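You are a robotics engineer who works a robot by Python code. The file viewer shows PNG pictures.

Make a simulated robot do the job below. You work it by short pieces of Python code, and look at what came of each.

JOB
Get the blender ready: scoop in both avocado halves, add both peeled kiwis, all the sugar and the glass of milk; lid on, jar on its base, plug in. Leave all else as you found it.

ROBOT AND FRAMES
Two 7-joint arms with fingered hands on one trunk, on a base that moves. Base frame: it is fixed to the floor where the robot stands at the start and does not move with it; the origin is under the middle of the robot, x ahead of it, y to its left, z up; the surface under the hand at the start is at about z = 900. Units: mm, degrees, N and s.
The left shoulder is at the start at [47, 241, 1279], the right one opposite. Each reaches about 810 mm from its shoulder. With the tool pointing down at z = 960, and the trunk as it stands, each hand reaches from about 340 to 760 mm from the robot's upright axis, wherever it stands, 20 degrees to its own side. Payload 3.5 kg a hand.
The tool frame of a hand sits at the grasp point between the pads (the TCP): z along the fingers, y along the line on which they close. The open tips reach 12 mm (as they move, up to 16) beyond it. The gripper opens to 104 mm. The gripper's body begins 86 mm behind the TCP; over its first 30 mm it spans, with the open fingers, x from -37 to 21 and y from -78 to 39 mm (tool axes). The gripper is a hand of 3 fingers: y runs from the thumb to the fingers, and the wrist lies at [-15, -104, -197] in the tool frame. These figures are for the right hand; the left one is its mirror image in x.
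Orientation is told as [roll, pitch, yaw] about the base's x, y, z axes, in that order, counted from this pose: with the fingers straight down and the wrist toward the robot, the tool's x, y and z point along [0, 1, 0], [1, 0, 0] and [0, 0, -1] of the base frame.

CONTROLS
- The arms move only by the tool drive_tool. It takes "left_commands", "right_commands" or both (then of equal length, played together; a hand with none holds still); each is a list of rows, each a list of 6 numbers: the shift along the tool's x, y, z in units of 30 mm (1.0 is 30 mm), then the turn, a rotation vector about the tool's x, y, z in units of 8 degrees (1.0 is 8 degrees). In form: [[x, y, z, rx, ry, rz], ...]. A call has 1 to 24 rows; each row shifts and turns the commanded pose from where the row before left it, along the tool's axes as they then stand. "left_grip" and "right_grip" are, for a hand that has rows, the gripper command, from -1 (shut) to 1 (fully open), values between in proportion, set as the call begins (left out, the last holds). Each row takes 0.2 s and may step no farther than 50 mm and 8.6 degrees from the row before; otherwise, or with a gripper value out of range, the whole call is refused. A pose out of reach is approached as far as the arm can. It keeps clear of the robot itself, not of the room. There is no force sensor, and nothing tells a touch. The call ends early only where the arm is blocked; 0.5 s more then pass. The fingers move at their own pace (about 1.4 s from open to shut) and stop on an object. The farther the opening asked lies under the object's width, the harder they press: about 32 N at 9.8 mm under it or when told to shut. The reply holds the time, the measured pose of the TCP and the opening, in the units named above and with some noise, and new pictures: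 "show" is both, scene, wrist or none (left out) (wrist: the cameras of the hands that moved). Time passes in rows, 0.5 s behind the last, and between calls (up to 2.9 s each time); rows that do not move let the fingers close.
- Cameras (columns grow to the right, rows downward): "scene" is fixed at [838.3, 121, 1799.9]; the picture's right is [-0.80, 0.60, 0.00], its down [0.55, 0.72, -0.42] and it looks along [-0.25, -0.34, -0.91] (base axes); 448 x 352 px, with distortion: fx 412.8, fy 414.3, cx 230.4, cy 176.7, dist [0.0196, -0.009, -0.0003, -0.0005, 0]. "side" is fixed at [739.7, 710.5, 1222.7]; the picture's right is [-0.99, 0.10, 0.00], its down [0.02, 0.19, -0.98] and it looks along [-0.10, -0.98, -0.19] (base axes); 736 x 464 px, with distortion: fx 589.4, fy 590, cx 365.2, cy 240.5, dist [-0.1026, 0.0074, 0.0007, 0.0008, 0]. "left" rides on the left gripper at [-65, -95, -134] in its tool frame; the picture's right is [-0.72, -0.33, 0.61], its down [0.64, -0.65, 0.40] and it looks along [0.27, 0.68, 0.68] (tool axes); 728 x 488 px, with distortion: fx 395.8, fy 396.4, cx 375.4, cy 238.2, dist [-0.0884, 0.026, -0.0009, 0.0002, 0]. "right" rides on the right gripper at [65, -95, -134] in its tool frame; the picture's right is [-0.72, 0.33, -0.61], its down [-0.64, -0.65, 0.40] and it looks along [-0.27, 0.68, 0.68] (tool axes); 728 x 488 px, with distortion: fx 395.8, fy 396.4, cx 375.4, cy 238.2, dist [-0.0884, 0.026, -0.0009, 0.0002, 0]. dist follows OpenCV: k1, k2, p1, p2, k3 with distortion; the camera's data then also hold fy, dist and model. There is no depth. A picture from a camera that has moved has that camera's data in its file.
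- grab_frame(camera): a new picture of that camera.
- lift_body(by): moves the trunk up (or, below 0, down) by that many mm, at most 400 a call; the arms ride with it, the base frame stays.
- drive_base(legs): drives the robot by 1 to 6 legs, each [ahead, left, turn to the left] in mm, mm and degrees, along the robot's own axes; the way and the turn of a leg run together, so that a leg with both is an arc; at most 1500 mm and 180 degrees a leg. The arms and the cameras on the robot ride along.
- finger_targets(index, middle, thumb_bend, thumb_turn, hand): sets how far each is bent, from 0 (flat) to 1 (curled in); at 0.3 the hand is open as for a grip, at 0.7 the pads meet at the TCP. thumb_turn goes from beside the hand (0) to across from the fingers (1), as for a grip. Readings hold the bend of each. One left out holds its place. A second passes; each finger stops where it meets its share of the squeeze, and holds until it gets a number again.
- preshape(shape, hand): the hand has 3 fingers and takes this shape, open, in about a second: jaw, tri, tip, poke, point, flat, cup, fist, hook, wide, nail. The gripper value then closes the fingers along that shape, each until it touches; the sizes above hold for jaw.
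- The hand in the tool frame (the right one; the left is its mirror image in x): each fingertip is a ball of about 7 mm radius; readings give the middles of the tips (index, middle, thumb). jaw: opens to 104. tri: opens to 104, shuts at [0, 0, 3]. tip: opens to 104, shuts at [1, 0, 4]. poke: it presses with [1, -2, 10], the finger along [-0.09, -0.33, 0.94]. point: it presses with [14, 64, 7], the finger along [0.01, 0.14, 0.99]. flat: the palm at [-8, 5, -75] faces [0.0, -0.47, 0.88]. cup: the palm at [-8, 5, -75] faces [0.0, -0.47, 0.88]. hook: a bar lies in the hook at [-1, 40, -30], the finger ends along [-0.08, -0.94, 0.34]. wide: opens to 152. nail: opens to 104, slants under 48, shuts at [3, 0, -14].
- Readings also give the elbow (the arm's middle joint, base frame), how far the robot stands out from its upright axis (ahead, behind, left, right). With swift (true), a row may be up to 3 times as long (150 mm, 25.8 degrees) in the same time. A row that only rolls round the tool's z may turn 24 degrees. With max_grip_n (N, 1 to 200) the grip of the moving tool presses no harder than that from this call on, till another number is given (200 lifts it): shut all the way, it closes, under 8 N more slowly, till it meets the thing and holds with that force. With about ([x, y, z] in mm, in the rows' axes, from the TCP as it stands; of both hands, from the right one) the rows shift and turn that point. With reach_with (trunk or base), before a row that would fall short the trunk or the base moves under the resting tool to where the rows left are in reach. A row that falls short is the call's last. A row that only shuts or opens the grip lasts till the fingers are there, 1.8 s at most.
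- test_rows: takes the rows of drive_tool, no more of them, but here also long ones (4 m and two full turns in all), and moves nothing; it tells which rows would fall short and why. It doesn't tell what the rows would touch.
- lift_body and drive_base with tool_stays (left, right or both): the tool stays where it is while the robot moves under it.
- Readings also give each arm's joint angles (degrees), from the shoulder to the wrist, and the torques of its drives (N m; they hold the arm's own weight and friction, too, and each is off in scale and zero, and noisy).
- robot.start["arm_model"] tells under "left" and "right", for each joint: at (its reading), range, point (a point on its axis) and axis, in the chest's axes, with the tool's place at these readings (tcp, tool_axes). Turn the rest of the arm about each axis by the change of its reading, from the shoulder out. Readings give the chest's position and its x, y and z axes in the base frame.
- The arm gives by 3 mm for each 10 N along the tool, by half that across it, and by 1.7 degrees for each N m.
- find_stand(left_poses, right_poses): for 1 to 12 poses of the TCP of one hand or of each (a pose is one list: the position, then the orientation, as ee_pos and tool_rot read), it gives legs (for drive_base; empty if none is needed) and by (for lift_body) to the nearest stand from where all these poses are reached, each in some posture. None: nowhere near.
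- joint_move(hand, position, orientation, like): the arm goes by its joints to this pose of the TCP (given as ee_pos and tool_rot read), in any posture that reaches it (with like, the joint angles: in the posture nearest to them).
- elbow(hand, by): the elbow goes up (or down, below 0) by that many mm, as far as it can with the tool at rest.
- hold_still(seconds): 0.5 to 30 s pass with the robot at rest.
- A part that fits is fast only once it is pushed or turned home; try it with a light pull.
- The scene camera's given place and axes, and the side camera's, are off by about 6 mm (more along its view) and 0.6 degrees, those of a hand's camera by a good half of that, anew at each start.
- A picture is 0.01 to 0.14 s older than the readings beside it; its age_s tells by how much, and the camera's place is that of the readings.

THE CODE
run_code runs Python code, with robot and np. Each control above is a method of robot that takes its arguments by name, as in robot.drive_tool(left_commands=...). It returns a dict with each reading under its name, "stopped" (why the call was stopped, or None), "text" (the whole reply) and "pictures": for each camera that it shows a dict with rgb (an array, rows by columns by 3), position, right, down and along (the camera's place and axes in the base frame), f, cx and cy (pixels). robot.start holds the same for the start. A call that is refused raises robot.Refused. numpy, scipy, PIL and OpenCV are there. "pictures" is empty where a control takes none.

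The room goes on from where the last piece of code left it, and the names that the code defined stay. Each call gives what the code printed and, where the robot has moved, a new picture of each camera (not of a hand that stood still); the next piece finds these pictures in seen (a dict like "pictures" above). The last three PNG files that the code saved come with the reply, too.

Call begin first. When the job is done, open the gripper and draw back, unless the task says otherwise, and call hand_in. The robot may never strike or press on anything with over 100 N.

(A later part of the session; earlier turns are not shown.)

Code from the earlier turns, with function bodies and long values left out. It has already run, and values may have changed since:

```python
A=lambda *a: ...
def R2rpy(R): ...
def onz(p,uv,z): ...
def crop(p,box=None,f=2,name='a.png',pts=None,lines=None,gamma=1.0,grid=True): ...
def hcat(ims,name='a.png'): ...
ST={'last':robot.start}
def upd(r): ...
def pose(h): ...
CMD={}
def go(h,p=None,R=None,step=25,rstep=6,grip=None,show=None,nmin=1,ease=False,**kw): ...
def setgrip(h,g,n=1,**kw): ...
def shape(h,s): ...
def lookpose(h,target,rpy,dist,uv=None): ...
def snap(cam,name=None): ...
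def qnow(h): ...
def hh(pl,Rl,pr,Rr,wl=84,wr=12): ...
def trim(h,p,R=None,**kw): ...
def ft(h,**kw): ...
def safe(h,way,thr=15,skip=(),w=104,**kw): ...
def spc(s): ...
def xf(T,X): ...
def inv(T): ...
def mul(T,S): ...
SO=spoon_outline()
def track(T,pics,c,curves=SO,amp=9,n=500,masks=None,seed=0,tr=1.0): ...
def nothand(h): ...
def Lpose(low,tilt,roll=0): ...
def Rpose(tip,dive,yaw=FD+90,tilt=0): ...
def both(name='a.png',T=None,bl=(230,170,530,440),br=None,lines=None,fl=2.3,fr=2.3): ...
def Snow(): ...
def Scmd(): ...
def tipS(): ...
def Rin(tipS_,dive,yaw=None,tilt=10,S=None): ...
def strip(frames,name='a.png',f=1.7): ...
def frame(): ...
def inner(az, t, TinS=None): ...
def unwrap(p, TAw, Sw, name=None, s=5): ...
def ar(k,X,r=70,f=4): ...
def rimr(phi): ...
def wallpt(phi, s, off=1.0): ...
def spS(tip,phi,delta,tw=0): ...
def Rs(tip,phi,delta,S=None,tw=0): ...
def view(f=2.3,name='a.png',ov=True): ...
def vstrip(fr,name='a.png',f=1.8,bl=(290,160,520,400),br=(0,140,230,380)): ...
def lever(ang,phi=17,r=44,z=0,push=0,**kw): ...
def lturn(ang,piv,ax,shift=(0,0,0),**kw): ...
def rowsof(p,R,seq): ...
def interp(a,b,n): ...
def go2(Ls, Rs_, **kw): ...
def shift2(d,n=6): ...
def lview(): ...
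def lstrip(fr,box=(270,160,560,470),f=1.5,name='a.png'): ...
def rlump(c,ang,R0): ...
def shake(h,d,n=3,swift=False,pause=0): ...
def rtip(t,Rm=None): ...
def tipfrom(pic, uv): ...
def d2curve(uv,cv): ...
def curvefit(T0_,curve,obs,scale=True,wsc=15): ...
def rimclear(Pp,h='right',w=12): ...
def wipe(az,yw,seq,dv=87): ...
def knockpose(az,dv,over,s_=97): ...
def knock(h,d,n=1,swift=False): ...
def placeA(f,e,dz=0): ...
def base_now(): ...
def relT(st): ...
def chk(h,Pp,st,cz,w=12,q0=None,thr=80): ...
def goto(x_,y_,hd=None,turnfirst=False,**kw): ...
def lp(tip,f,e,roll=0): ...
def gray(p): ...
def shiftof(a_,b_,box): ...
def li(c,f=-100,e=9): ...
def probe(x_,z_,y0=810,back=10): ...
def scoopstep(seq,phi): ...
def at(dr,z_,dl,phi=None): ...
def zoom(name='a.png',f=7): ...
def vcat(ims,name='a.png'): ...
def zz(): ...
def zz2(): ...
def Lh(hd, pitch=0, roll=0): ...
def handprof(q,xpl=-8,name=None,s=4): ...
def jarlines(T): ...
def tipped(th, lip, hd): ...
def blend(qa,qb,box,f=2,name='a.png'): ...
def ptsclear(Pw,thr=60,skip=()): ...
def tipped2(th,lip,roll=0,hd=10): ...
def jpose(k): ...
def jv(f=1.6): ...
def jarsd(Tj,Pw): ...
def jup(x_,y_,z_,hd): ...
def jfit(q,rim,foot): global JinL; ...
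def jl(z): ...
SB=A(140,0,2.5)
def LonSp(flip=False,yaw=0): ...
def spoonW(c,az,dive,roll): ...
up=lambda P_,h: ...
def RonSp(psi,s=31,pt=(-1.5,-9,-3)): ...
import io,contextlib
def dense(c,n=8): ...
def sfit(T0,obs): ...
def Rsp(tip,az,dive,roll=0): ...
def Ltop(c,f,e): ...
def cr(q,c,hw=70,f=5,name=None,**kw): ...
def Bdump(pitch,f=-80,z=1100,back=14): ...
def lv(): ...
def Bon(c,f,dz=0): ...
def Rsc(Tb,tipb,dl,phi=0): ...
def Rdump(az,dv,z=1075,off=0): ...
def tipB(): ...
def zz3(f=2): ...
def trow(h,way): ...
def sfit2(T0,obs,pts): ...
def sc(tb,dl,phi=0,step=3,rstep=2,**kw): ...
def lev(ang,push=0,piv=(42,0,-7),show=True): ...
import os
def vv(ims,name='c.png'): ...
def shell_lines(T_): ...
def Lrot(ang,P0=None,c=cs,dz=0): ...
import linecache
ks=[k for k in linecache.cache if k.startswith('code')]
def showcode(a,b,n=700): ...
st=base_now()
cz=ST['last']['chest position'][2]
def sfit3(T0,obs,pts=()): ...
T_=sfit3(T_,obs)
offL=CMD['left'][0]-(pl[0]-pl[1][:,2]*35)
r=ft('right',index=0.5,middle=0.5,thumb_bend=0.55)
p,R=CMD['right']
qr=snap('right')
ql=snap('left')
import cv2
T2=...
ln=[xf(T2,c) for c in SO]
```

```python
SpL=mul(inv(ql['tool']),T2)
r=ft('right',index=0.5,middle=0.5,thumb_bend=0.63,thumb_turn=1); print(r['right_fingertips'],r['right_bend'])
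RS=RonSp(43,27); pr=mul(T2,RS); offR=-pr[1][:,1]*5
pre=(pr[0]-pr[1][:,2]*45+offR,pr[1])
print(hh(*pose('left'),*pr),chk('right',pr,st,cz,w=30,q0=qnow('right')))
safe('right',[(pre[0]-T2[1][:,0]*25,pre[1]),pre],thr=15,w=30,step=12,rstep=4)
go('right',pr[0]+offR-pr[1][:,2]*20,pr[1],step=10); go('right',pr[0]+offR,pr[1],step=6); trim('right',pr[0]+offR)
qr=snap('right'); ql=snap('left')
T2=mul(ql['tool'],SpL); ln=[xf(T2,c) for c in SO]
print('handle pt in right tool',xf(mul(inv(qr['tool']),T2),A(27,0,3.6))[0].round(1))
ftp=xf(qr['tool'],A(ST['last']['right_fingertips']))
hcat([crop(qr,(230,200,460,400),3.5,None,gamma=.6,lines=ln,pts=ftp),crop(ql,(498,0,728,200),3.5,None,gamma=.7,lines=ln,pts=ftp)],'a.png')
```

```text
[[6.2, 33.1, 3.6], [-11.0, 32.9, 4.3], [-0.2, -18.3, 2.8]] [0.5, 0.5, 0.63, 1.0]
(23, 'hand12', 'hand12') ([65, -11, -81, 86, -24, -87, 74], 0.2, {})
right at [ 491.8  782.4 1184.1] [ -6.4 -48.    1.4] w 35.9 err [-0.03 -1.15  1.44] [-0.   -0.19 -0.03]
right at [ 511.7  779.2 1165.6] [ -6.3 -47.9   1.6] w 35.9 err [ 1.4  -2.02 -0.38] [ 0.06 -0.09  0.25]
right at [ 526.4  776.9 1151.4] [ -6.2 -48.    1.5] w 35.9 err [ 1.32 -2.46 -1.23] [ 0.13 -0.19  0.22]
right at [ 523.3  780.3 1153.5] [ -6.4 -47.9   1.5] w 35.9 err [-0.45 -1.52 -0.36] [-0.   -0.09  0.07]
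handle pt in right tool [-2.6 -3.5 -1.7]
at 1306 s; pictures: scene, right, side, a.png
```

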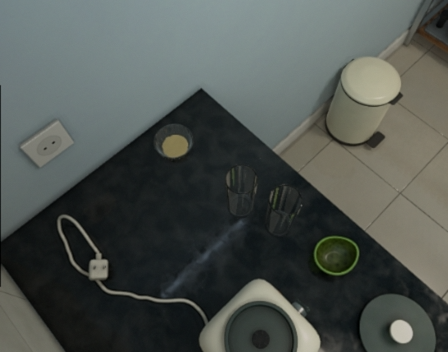

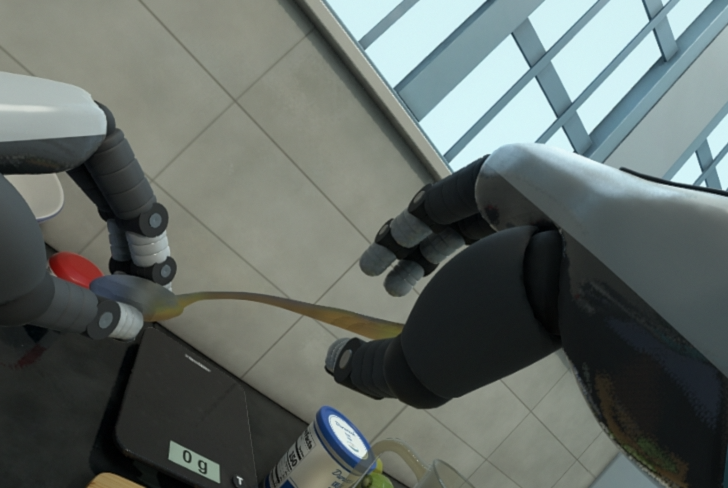

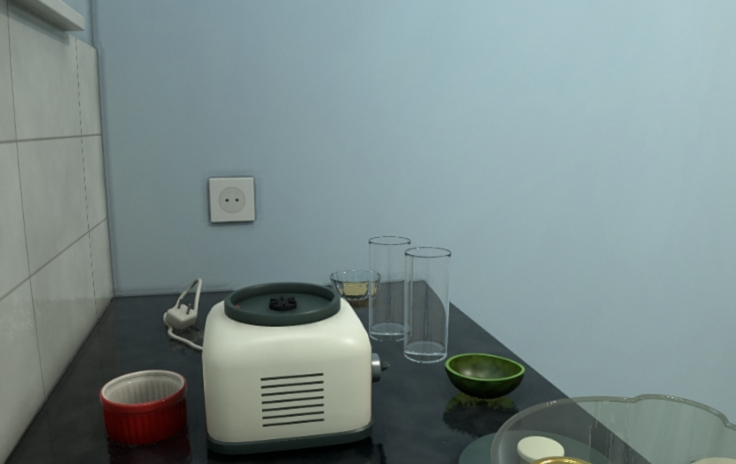

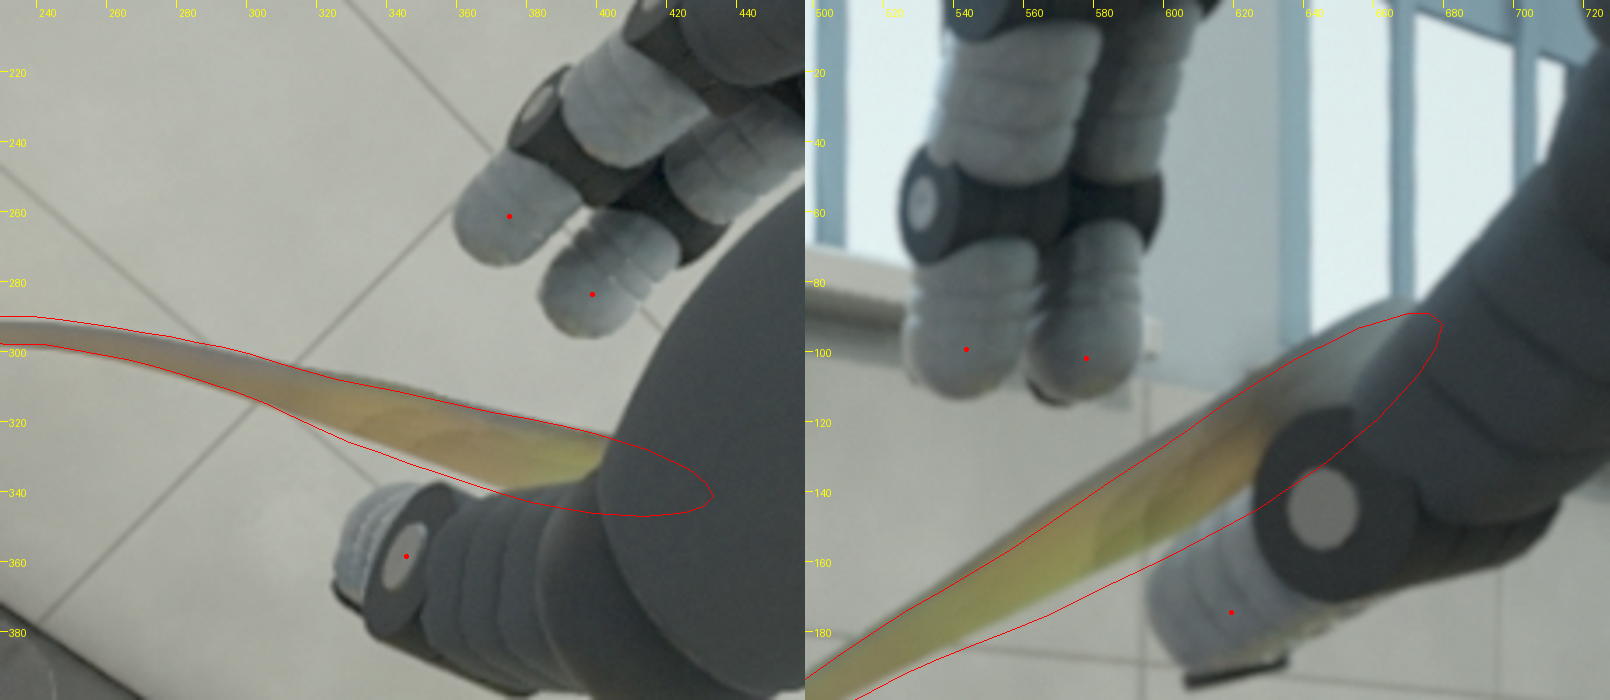

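```python
p,R=CMD['right']; go('right',p+R@A(0,5.5,2.5),R,step=3,max_grip_n=20)
print('handle pt in right tool',xf(mul(inv(pose('right')),mul(pose('left'),SpL)),A(27,0,3.6))[0].round(1))
r=ft('right',index=0.69,middle=0.69); print(r['right_fingertips'],r['right_bend'])
qa=snap('left'); qra=snap('right')
r=ft('right',index=0.85,middle=0.85); print(r['right_fingertips'],r['right_bend'])
r=robot.hold_still(seconds=0.8); upd(r); print(r['right_fingertips'],r['right_bend'],r['right_gripper_width'])
qr=snap('right'); ql=snap('left')
vv([hcat([crop(qra,(230,230,460,400),3,None,gamma=.6),crop(qa,(498,30,728,200),3,None,gamma=.7)],'/tmp/x.png'),hcat([crop(qr,(230,230,460,400),3,None,gamma=.6),crop(ql,(498,30,728,200),3,None,gamma=.7)],'/tmp/x.png')],'a.png')
```

```text
right at [ 529.6  780.8 1154.8] [ -6.3 -47.9   1.5] w 35.9 err [ 0.31 -0.88 -1.46] [ 0.06 -0.09  0.15]
handle pt in right tool [-2.5 -8.  -2.1]
[[5.6, 9.4, 3.7], [-10.9, 9.4, 3.7], [0.2, -16.7, 3.3]] [0.69, 0.69, 0.63, 1.0]
[[4.4, -8.8, -6.9], [-10.2, -11.0, -9.5], [-0.6, -22.0, 5.5]] [0.77, 0.78, 0.69, 1.0]
[[3.6, -9.0, -9.3], [-10.2, -11.0, -9.5], [-0.6, -22.0, 5.5]] [0.78, 0.78, 0.7, 1.0] 4.3
at 1310 s; pictures: scene, right, side, x.png, a.png
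```

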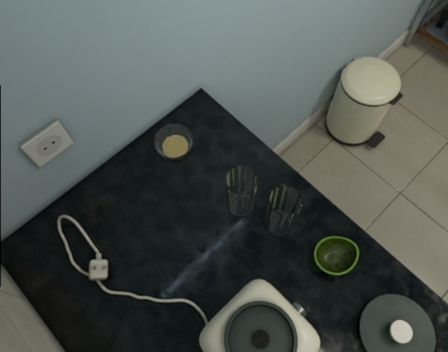

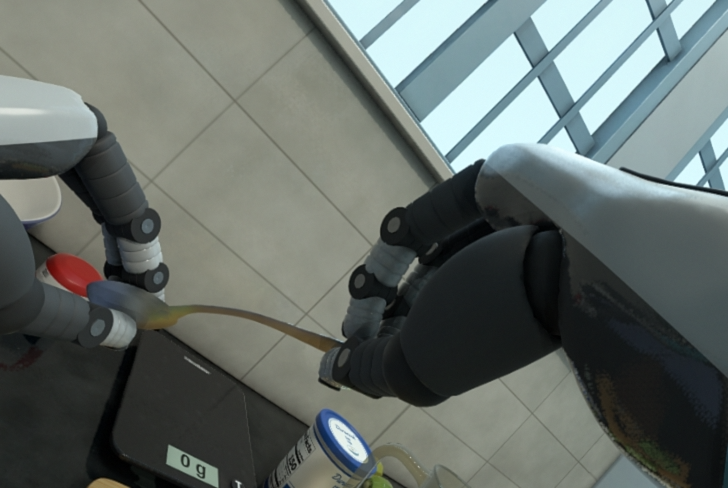

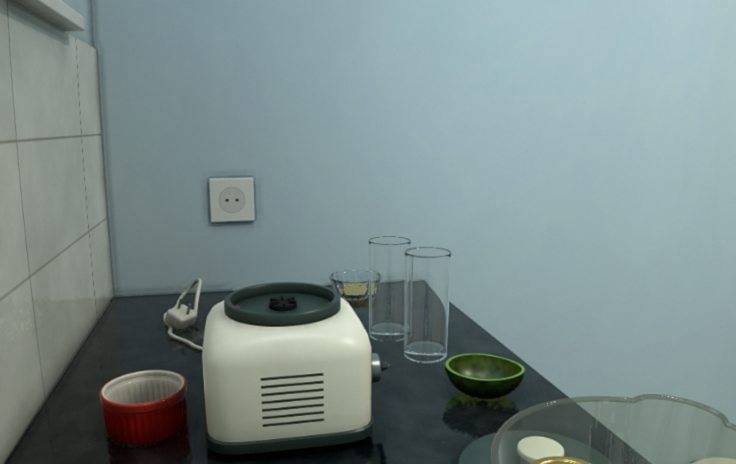

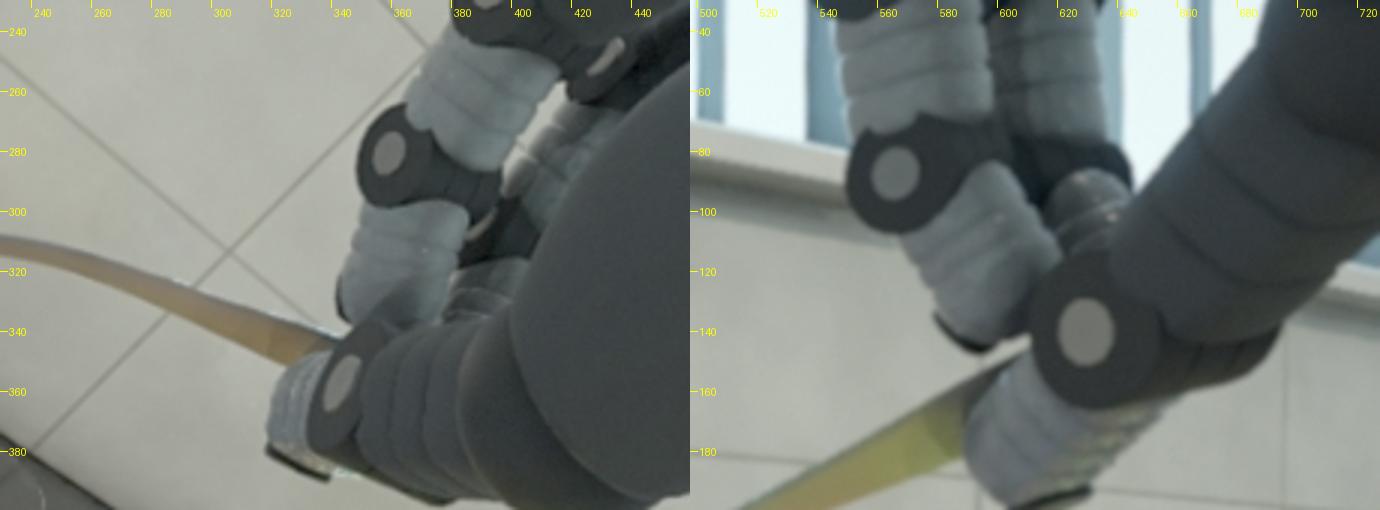

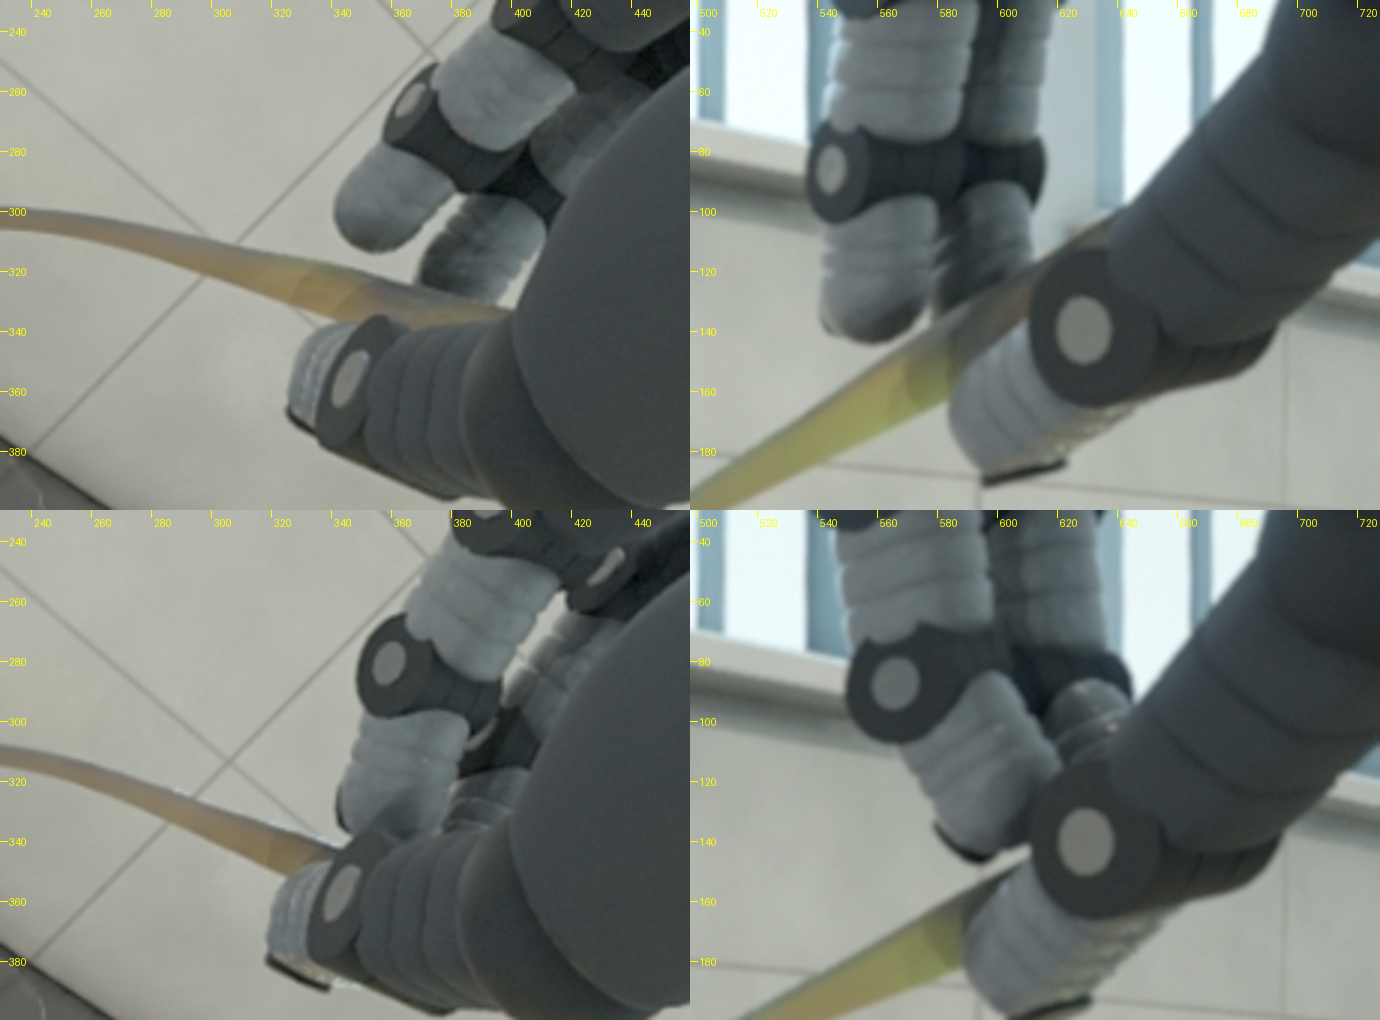

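```python
r=ft('right',index=0.66,middle=0.66,thumb_bend=0.6); print(r['right_fingertips'],r['right_bend'])
p,R=CMD['right']; go('right',p+R@A(0,1.5,5),R,step=3,max_grip_n=18)
r=ft('right',thumb_bend=0.63)
qr=snap('right'); ql=snap('left')
with contextlib.redirect_stdout(io.StringIO()):
    T2=track(mul(ql['tool'],SpL),[qr,ql],spc(140),amp=3,n=150,tr=0.6,masks=[nothand('right'),nothand('left')])
print('handle pt in right tool',xf(mul(inv(qr['tool']),T2),A(27,0,3.6))[0].round(1)); ln=[xf(T2,c) for c in SO]
a=hcat([crop(qr,(230,230,460,400),3,None,gamma=.6,lines=ln),crop(ql,(498,30,728,200),3,None,gamma=.7,lines=ln)],'/tmp/x.png')
r=ft('right',index=0.85,middle=0.85); print(r['right_fingertips'],r['right_bend'])
r=robot.hold_still(seconds=0.8); upd(r); print(r['right_fingertips'],r['right_bend'],r['right_gripper_width'])
qr=snap('right'); ql=snap('left')
vv([a,hcat([crop(qr,(230,230,460,400),3,None,gamma=.6),crop(ql,(498,30,728,200),3,None,gamma=.7)],'/tmp/x.png')],'a.png'); os.remove('/tmp/x.png')
```

```text
[[6.7, 12.4, 4.5], [-10.8, 12.9, 4.2], [0.0, -22.7, 2.9]] [0.66, 0.66, 0.59, 1.0]
right at [ 533.6  781.5 1154.1] [ -6.1 -48.    1.6] w 19.6 err [-0.39  0.26  0.06] [ 0.2  -0.19  0.39]
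handle pt in right tool [-3.1 -9.8 -9.6]
[[4.0, -10.0, -8.7], [-9.3, -13.1, -13.0], [-1.0, -20.9, 4.1]] [0.78, 0.8, 0.64, 1.0]
[[4.5, -10.3, -9.8], [-8.9, -12.8, -14.0], [-0.3, -20.0, 4.9]] [0.78, 0.8, 0.7, 1.0] 3.3
at 1315 s; pictures: scene, right, side, a.png
```

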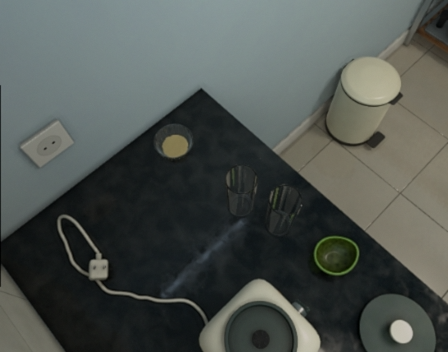

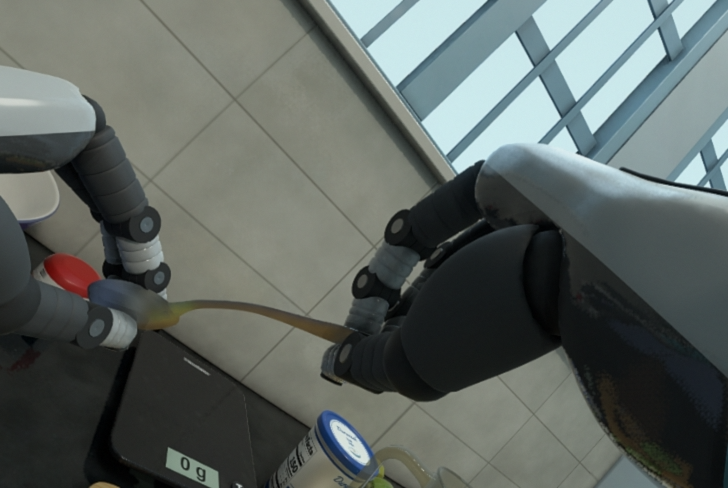

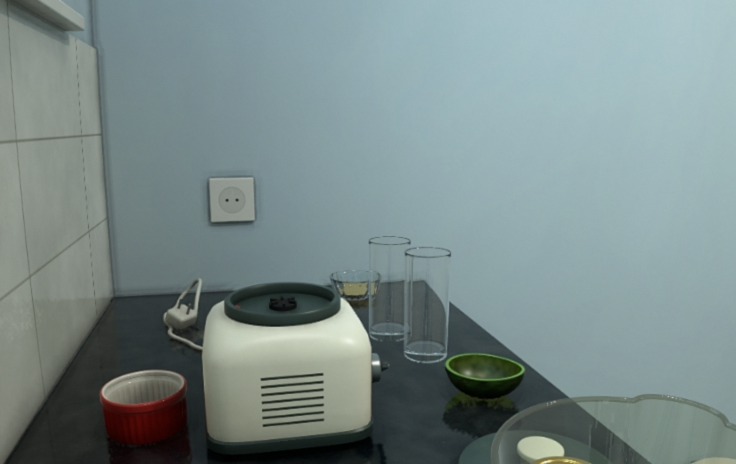

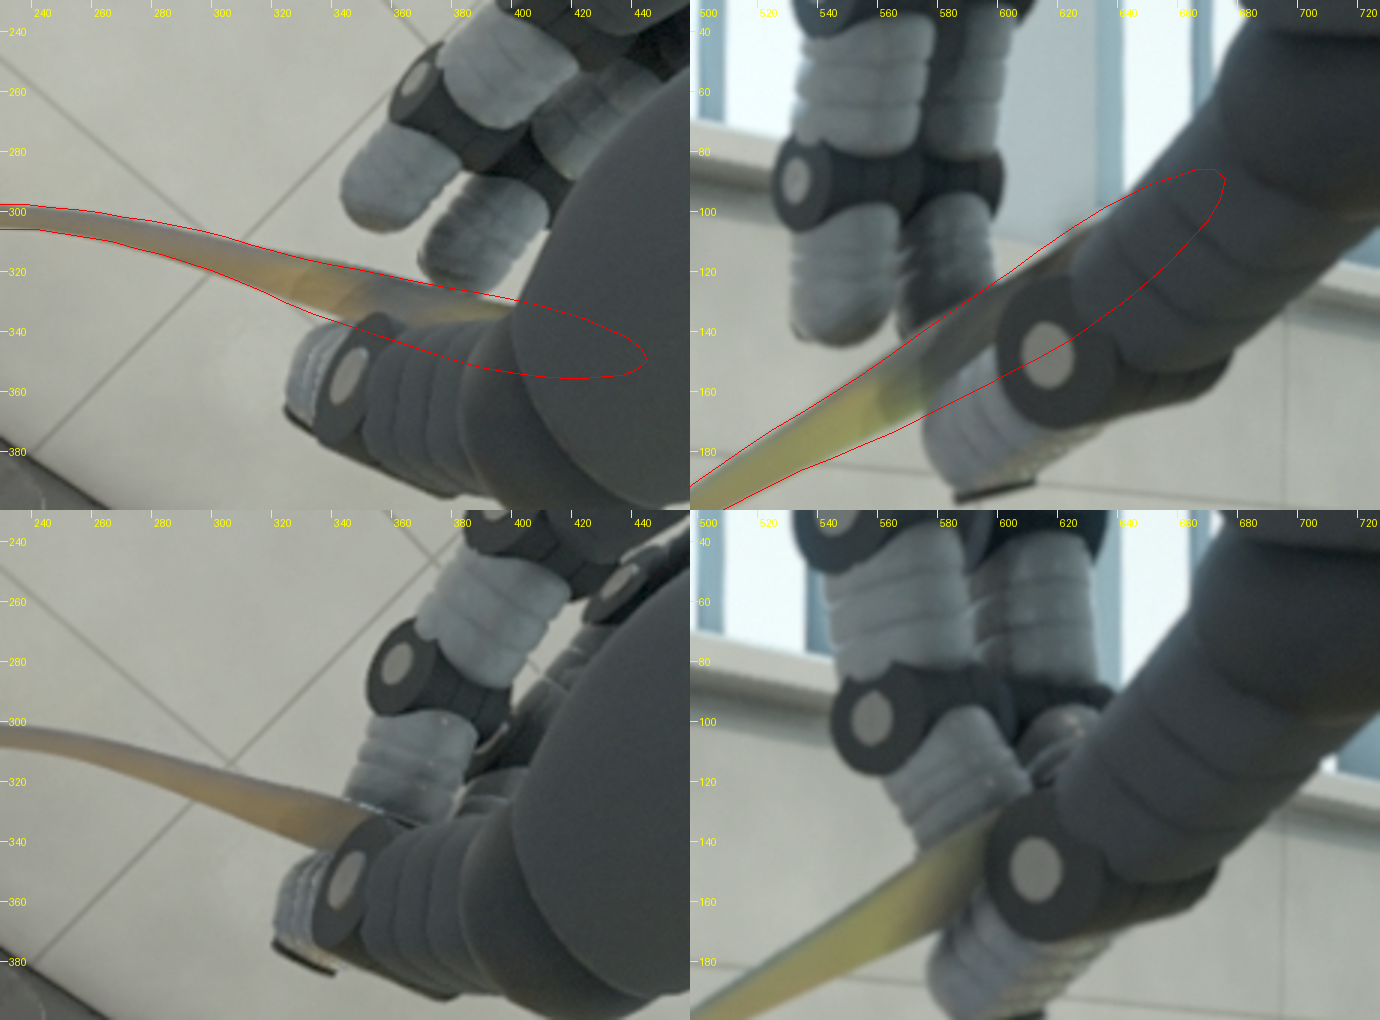

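```python
qa=snap('right')
setgrip('left',9/52-1,2); r=ST['last']; print(r['right_fingertips'],r['left_gripper_width'])
qb=snap('right')
setgrip('left',20/52-1,2); r=ST['last']; print(r['right_fingertips'],r['left_gripper_width'])
qc=snap('right'); ql=snap('left')
vv([hcat([crop(qb,(60,200,460,420),1.8,None,gamma=.7),crop(qc,(60,200,460,420),1.8,None,gamma=.7)],'/tmp/x.png'),crop(ql,(328,60,728,380),2,None,gamma=.7)],'a.png'); os.remove('/tmp/x.png')
```

```text
left at [ 565.5  853.9 1077.9] [-59.4 -39.6  14.7] w 8.1 err [ 0.08  1.41 -0.4 ] [-0.18 -0.04  0.09]
[[4.5, -10.3, -9.8], [-7.8, -15.9, -18.2], [-1.6, -21.6, 2.0]] 8.1
left at [ 565.5  854.  1077.9] [-59.3 -39.6  14.8] w 19.8 err [ 0.08  1.51 -0.4 ] [-0.11 -0.02  0.26]
[[4.5, -10.3, -9.8], [-7.8, -16.4, -18.8], [1.3, -20.1, 2.8]] 19.8
at 1319 s; pictures: scene, left, side, a.png
```

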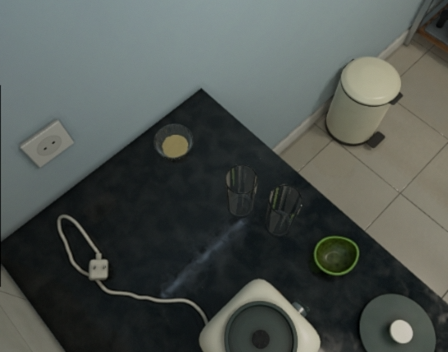

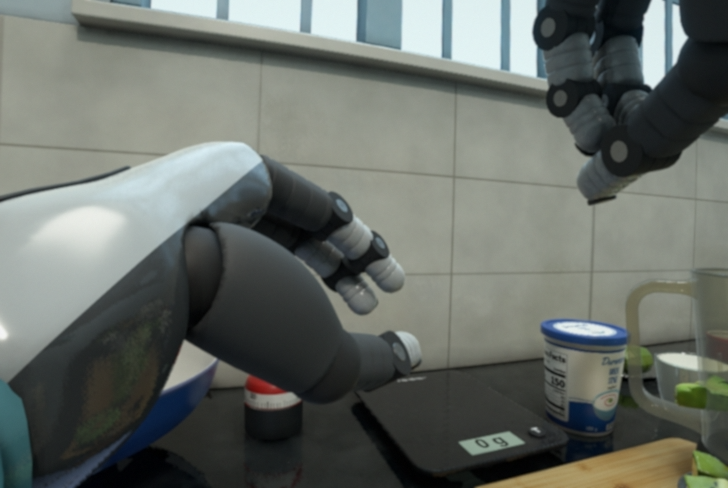

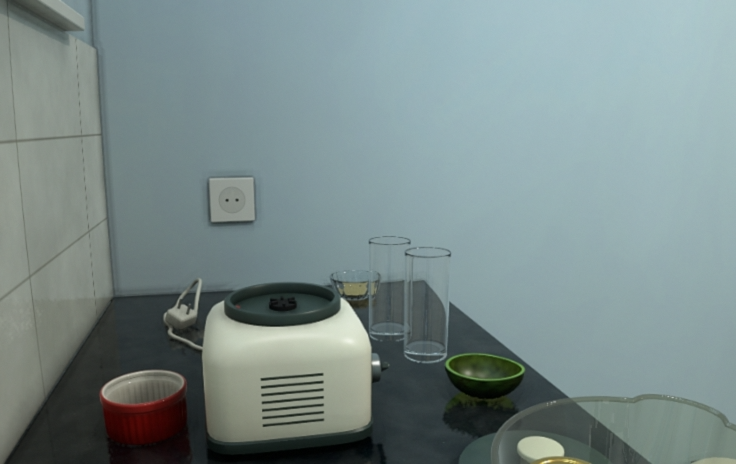

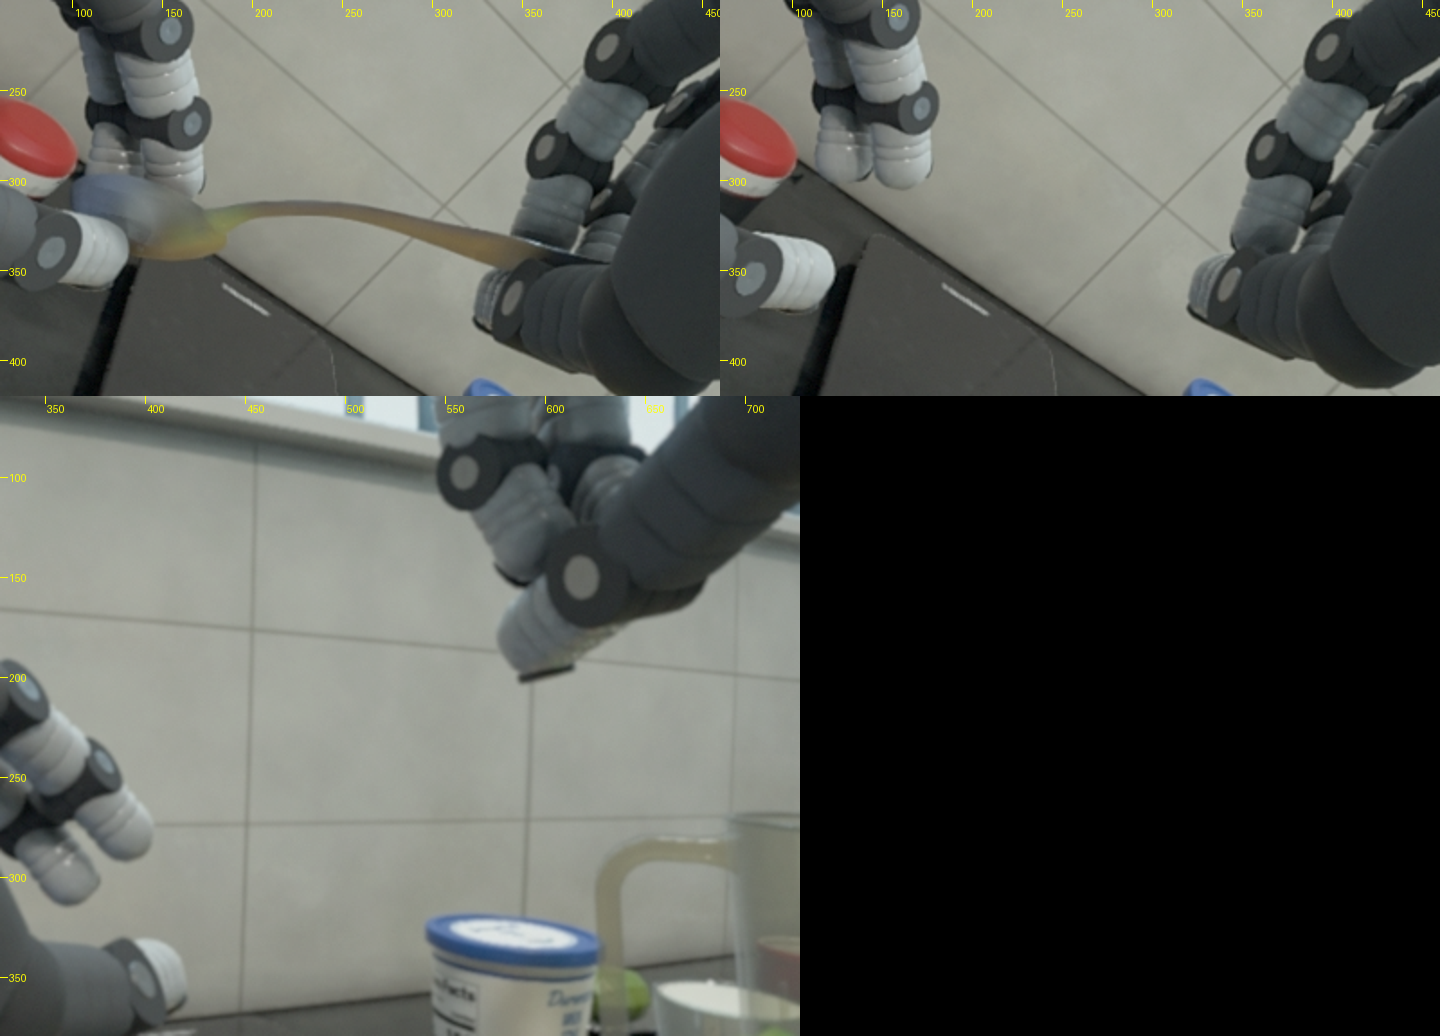

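```python
pR=lookpose('right',A(540,800,900),R2rpy(CMD['right'][1]) if 0 else [-10,0,20],330,(200,250)); print(pR[0].round(),chk('right',pR,st,cz,w=20,q0=qnow('right')),hh(*pose('left'),*pR))
p,R=CMD['left']; safe('left',[(p-R[:,2]*80+A(0,0,30),R)],thr=10,w=20,step=20)
print(hh(*pose('left'),*pR))
safe('right',[pR],thr=15,w=20,step=20)
qr=snap('right')
```

```text
[ 498.  736. 1067.] ([75, -4, -76, 80, 35, -83, 45], 0.0, {}) (79, 'hand11', 'hand7')
left at [ 521.   912.  1140.2] [-59.4 -39.6  14.8] w 19.8 err [-1.96 -0.48  0.31] [-0.18 -0.04  0.19]
(118, 'hand11', 'hand5')
right at [ 497.8  735.9 1066. ] [-9.8 -0.2 20.5] w 2.5 err [-0.27  0.36 -0.97] [ 0.26 -0.12  0.5 ]
at 1323 s; pictures: scene, right, left, side
```

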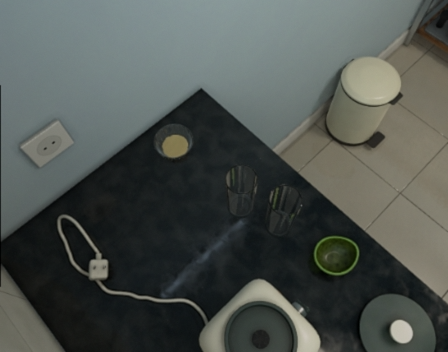

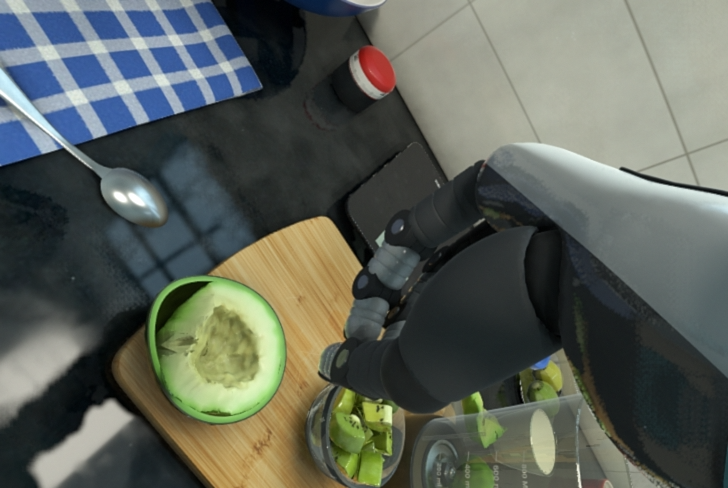

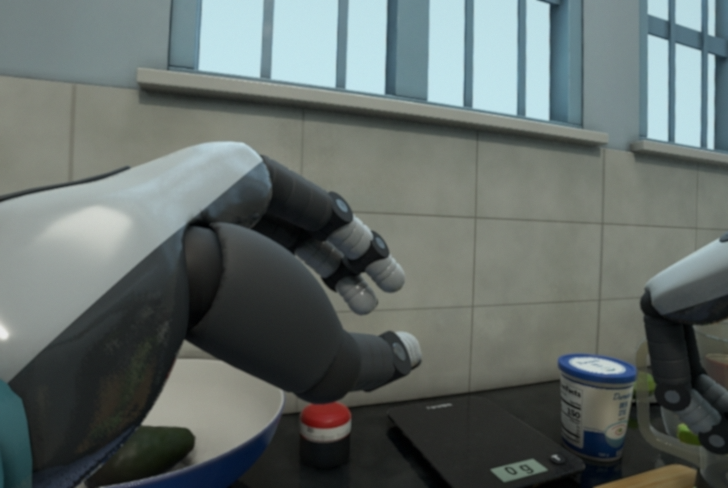

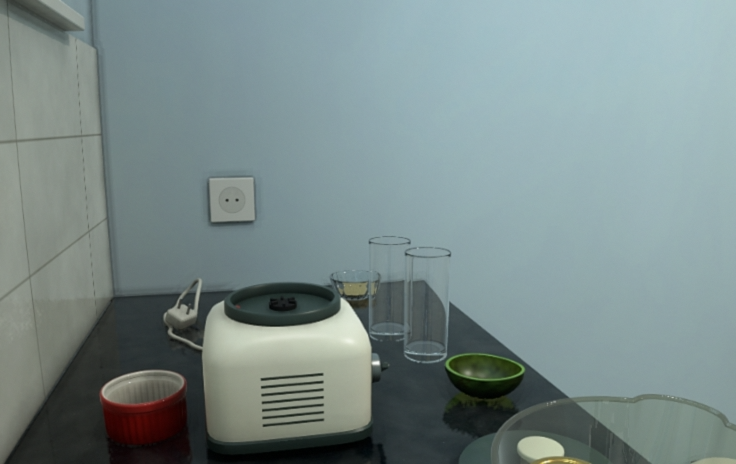

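```python
q1=qr; print(onz(q1,(163,222),905).round(),onz(q1,(103,171),908).round(),onz(q1,(2,80),908).round())
p,R=CMD['left']; safe('left',[(p+A(30,90,60),R)],thr=10,w=20,step=20)
shape('right','tri')
pR=lookpose('right',A(490,885,905),[-10,0,20],300,(200,260)); print(pR[0].round(),chk('right',pR,st,cz,w=104,q0=qnow('right')),hh(*pose('left'),*pR))
print(trow('right',[pR]))
idx=[int(k[4:]) for k in ks if 'nail' in ''.join(linecache.cache[k][2])]; print(idx)
```

```text
[523. 832. 905.] [501. 878. 908.] [474. 947. 908.]
left at [ 551.3 1003.3 1200.4] [-59.4 -39.5  14.7] w 19.8 err [-1.66  0.82  0.51] [-0.2   0.06  0.09]
[ 465.  828. 1048.] ([81, -19, -89, 68, 41, -78, 57], 0.0, {}) (122, 'hand11', 'hand5')
every row is in reach
right fingertips at the last pose, as now bent (base frame): [[508.0, 852.0, 1040.0], [513.0, 835.0, 1044.0], [418.0, 809.0, 1044.0]]
[37]
at 1325 s; pictures: scene, right, left, side
```

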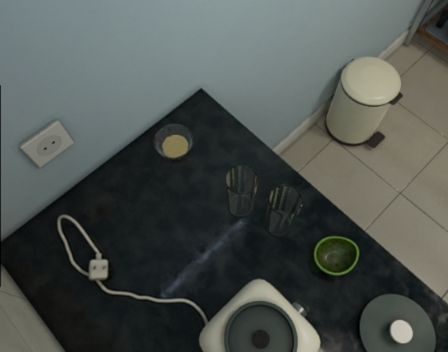

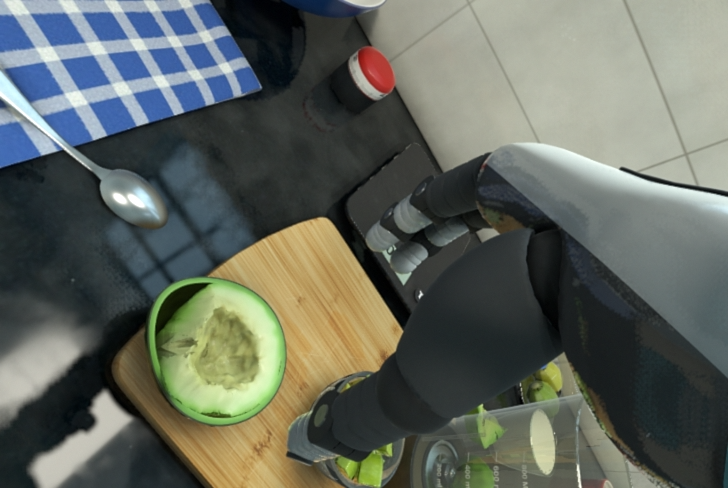

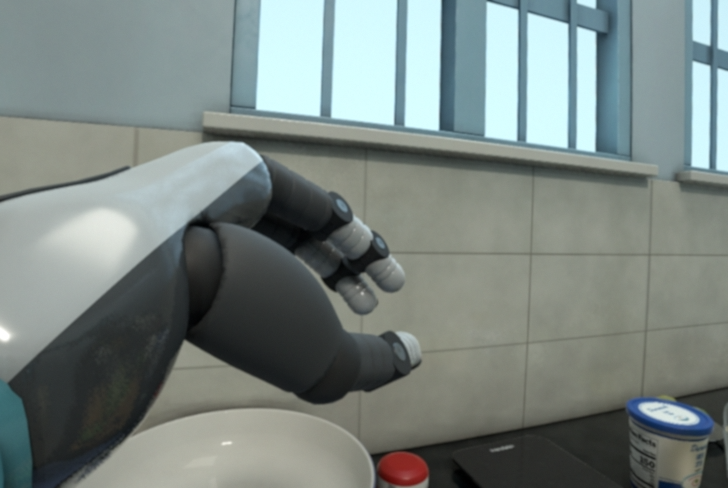

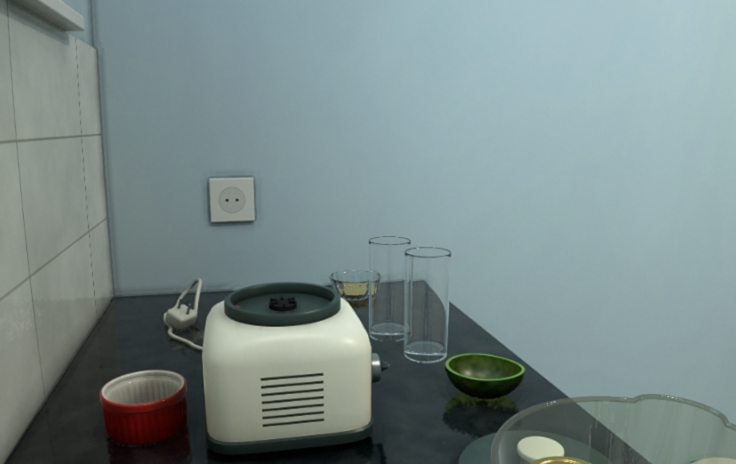

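```python
safe('right',[pR],thr=15,w=104,step=20); q2=snap('right')
hcat([crop(q1,(0,40,220,260),3,None,gamma=.8),cr(q2,A(490,900,905),150,2.2)],'a.png')
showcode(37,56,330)
```

```text
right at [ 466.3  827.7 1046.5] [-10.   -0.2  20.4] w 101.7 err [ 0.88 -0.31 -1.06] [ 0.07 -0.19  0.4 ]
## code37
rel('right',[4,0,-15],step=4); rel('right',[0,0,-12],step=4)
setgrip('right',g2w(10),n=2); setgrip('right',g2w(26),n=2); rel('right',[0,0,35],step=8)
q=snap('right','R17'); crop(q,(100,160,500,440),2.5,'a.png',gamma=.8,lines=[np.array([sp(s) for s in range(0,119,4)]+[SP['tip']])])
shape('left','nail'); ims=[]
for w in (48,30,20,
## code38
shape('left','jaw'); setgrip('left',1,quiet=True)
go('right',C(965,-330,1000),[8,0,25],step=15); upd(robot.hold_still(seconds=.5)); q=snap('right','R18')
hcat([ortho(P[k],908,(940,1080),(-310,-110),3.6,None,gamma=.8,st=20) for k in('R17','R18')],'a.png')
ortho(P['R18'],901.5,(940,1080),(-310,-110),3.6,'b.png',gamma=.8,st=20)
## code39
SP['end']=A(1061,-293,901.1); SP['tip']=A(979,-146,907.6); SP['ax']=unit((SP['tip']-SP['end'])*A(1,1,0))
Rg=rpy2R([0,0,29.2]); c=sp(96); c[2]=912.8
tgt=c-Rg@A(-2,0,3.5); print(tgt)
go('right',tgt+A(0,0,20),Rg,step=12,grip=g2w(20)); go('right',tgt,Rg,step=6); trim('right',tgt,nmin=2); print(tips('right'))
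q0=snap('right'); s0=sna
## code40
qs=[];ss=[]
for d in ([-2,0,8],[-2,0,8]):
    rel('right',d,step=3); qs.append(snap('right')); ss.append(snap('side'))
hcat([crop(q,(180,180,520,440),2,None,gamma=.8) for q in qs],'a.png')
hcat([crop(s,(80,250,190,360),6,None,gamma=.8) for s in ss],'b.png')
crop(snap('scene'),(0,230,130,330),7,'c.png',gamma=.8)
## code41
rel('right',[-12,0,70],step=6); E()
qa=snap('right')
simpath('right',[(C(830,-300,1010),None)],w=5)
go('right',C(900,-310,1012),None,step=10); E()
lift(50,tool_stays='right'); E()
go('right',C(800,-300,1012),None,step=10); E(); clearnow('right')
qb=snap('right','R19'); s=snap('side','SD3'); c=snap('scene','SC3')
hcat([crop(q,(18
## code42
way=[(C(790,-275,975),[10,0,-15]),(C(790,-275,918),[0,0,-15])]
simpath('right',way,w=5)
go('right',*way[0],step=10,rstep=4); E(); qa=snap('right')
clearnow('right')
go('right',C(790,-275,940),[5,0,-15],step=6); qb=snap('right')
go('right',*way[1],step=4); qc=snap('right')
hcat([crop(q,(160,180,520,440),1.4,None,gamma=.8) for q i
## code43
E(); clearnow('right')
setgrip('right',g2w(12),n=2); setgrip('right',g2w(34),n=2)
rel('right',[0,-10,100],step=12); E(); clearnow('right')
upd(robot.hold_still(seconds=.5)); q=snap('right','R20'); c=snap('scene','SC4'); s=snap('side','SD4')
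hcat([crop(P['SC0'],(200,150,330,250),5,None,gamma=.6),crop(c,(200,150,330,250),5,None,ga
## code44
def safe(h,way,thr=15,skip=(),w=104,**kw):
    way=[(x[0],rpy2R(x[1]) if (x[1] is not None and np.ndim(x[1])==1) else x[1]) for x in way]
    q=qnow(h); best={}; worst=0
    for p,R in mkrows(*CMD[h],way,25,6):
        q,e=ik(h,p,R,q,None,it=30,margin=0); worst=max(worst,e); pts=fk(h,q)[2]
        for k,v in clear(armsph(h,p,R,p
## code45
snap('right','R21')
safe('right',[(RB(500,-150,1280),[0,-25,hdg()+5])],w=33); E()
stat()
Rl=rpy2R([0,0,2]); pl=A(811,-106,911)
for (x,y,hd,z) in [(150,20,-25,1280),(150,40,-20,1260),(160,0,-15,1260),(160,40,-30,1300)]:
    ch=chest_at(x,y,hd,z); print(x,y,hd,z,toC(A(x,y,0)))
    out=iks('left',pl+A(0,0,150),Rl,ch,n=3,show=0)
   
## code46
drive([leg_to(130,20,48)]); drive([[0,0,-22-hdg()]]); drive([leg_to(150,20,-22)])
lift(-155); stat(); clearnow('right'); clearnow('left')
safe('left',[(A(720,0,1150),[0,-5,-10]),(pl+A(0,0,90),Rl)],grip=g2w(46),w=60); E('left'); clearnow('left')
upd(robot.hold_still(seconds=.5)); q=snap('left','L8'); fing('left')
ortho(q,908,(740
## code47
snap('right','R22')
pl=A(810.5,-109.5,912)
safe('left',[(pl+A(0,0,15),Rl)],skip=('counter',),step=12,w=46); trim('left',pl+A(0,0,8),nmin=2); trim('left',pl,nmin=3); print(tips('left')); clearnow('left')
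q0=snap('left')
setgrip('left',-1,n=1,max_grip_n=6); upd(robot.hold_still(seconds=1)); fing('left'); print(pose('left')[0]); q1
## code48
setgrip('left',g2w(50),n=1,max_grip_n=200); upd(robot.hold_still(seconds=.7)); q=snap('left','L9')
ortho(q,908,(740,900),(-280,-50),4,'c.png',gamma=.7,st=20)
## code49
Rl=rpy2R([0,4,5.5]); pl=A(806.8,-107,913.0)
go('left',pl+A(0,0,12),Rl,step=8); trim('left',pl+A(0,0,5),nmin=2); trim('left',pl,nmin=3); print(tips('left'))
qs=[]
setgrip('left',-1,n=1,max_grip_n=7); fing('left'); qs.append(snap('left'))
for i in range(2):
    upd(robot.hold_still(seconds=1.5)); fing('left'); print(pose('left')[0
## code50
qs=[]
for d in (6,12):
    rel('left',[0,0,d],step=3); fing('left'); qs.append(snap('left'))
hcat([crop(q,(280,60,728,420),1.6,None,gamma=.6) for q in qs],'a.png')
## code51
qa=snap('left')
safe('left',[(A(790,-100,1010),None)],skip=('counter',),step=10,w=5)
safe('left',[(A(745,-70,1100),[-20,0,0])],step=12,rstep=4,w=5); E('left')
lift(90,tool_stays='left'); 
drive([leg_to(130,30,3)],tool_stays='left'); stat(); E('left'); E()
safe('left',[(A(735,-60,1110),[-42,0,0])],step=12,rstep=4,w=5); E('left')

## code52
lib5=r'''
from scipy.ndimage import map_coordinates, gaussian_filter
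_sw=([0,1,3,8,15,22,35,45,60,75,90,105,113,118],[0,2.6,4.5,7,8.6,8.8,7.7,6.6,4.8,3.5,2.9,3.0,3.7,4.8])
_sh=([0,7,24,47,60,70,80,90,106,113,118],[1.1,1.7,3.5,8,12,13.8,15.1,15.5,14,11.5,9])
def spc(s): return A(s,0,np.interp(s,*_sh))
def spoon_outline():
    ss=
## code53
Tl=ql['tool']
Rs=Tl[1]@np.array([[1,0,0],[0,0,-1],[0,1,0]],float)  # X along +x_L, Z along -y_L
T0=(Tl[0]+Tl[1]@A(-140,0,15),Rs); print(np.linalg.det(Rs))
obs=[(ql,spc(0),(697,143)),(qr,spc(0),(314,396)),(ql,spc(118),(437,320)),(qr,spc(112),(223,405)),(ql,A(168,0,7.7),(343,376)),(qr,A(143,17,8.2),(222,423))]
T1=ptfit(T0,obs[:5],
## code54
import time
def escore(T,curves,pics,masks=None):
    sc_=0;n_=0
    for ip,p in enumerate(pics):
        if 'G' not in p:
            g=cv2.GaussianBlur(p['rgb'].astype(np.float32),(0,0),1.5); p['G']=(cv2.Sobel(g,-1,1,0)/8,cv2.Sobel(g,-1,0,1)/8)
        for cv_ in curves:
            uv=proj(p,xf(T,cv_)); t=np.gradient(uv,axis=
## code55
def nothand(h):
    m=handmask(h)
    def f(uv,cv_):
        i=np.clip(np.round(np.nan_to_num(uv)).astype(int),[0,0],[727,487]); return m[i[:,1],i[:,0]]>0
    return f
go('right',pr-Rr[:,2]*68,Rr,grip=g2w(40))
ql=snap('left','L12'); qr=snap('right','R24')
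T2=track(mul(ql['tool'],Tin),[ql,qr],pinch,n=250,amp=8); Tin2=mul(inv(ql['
at 1327 s; pictures: scene, right, side, a.png
```

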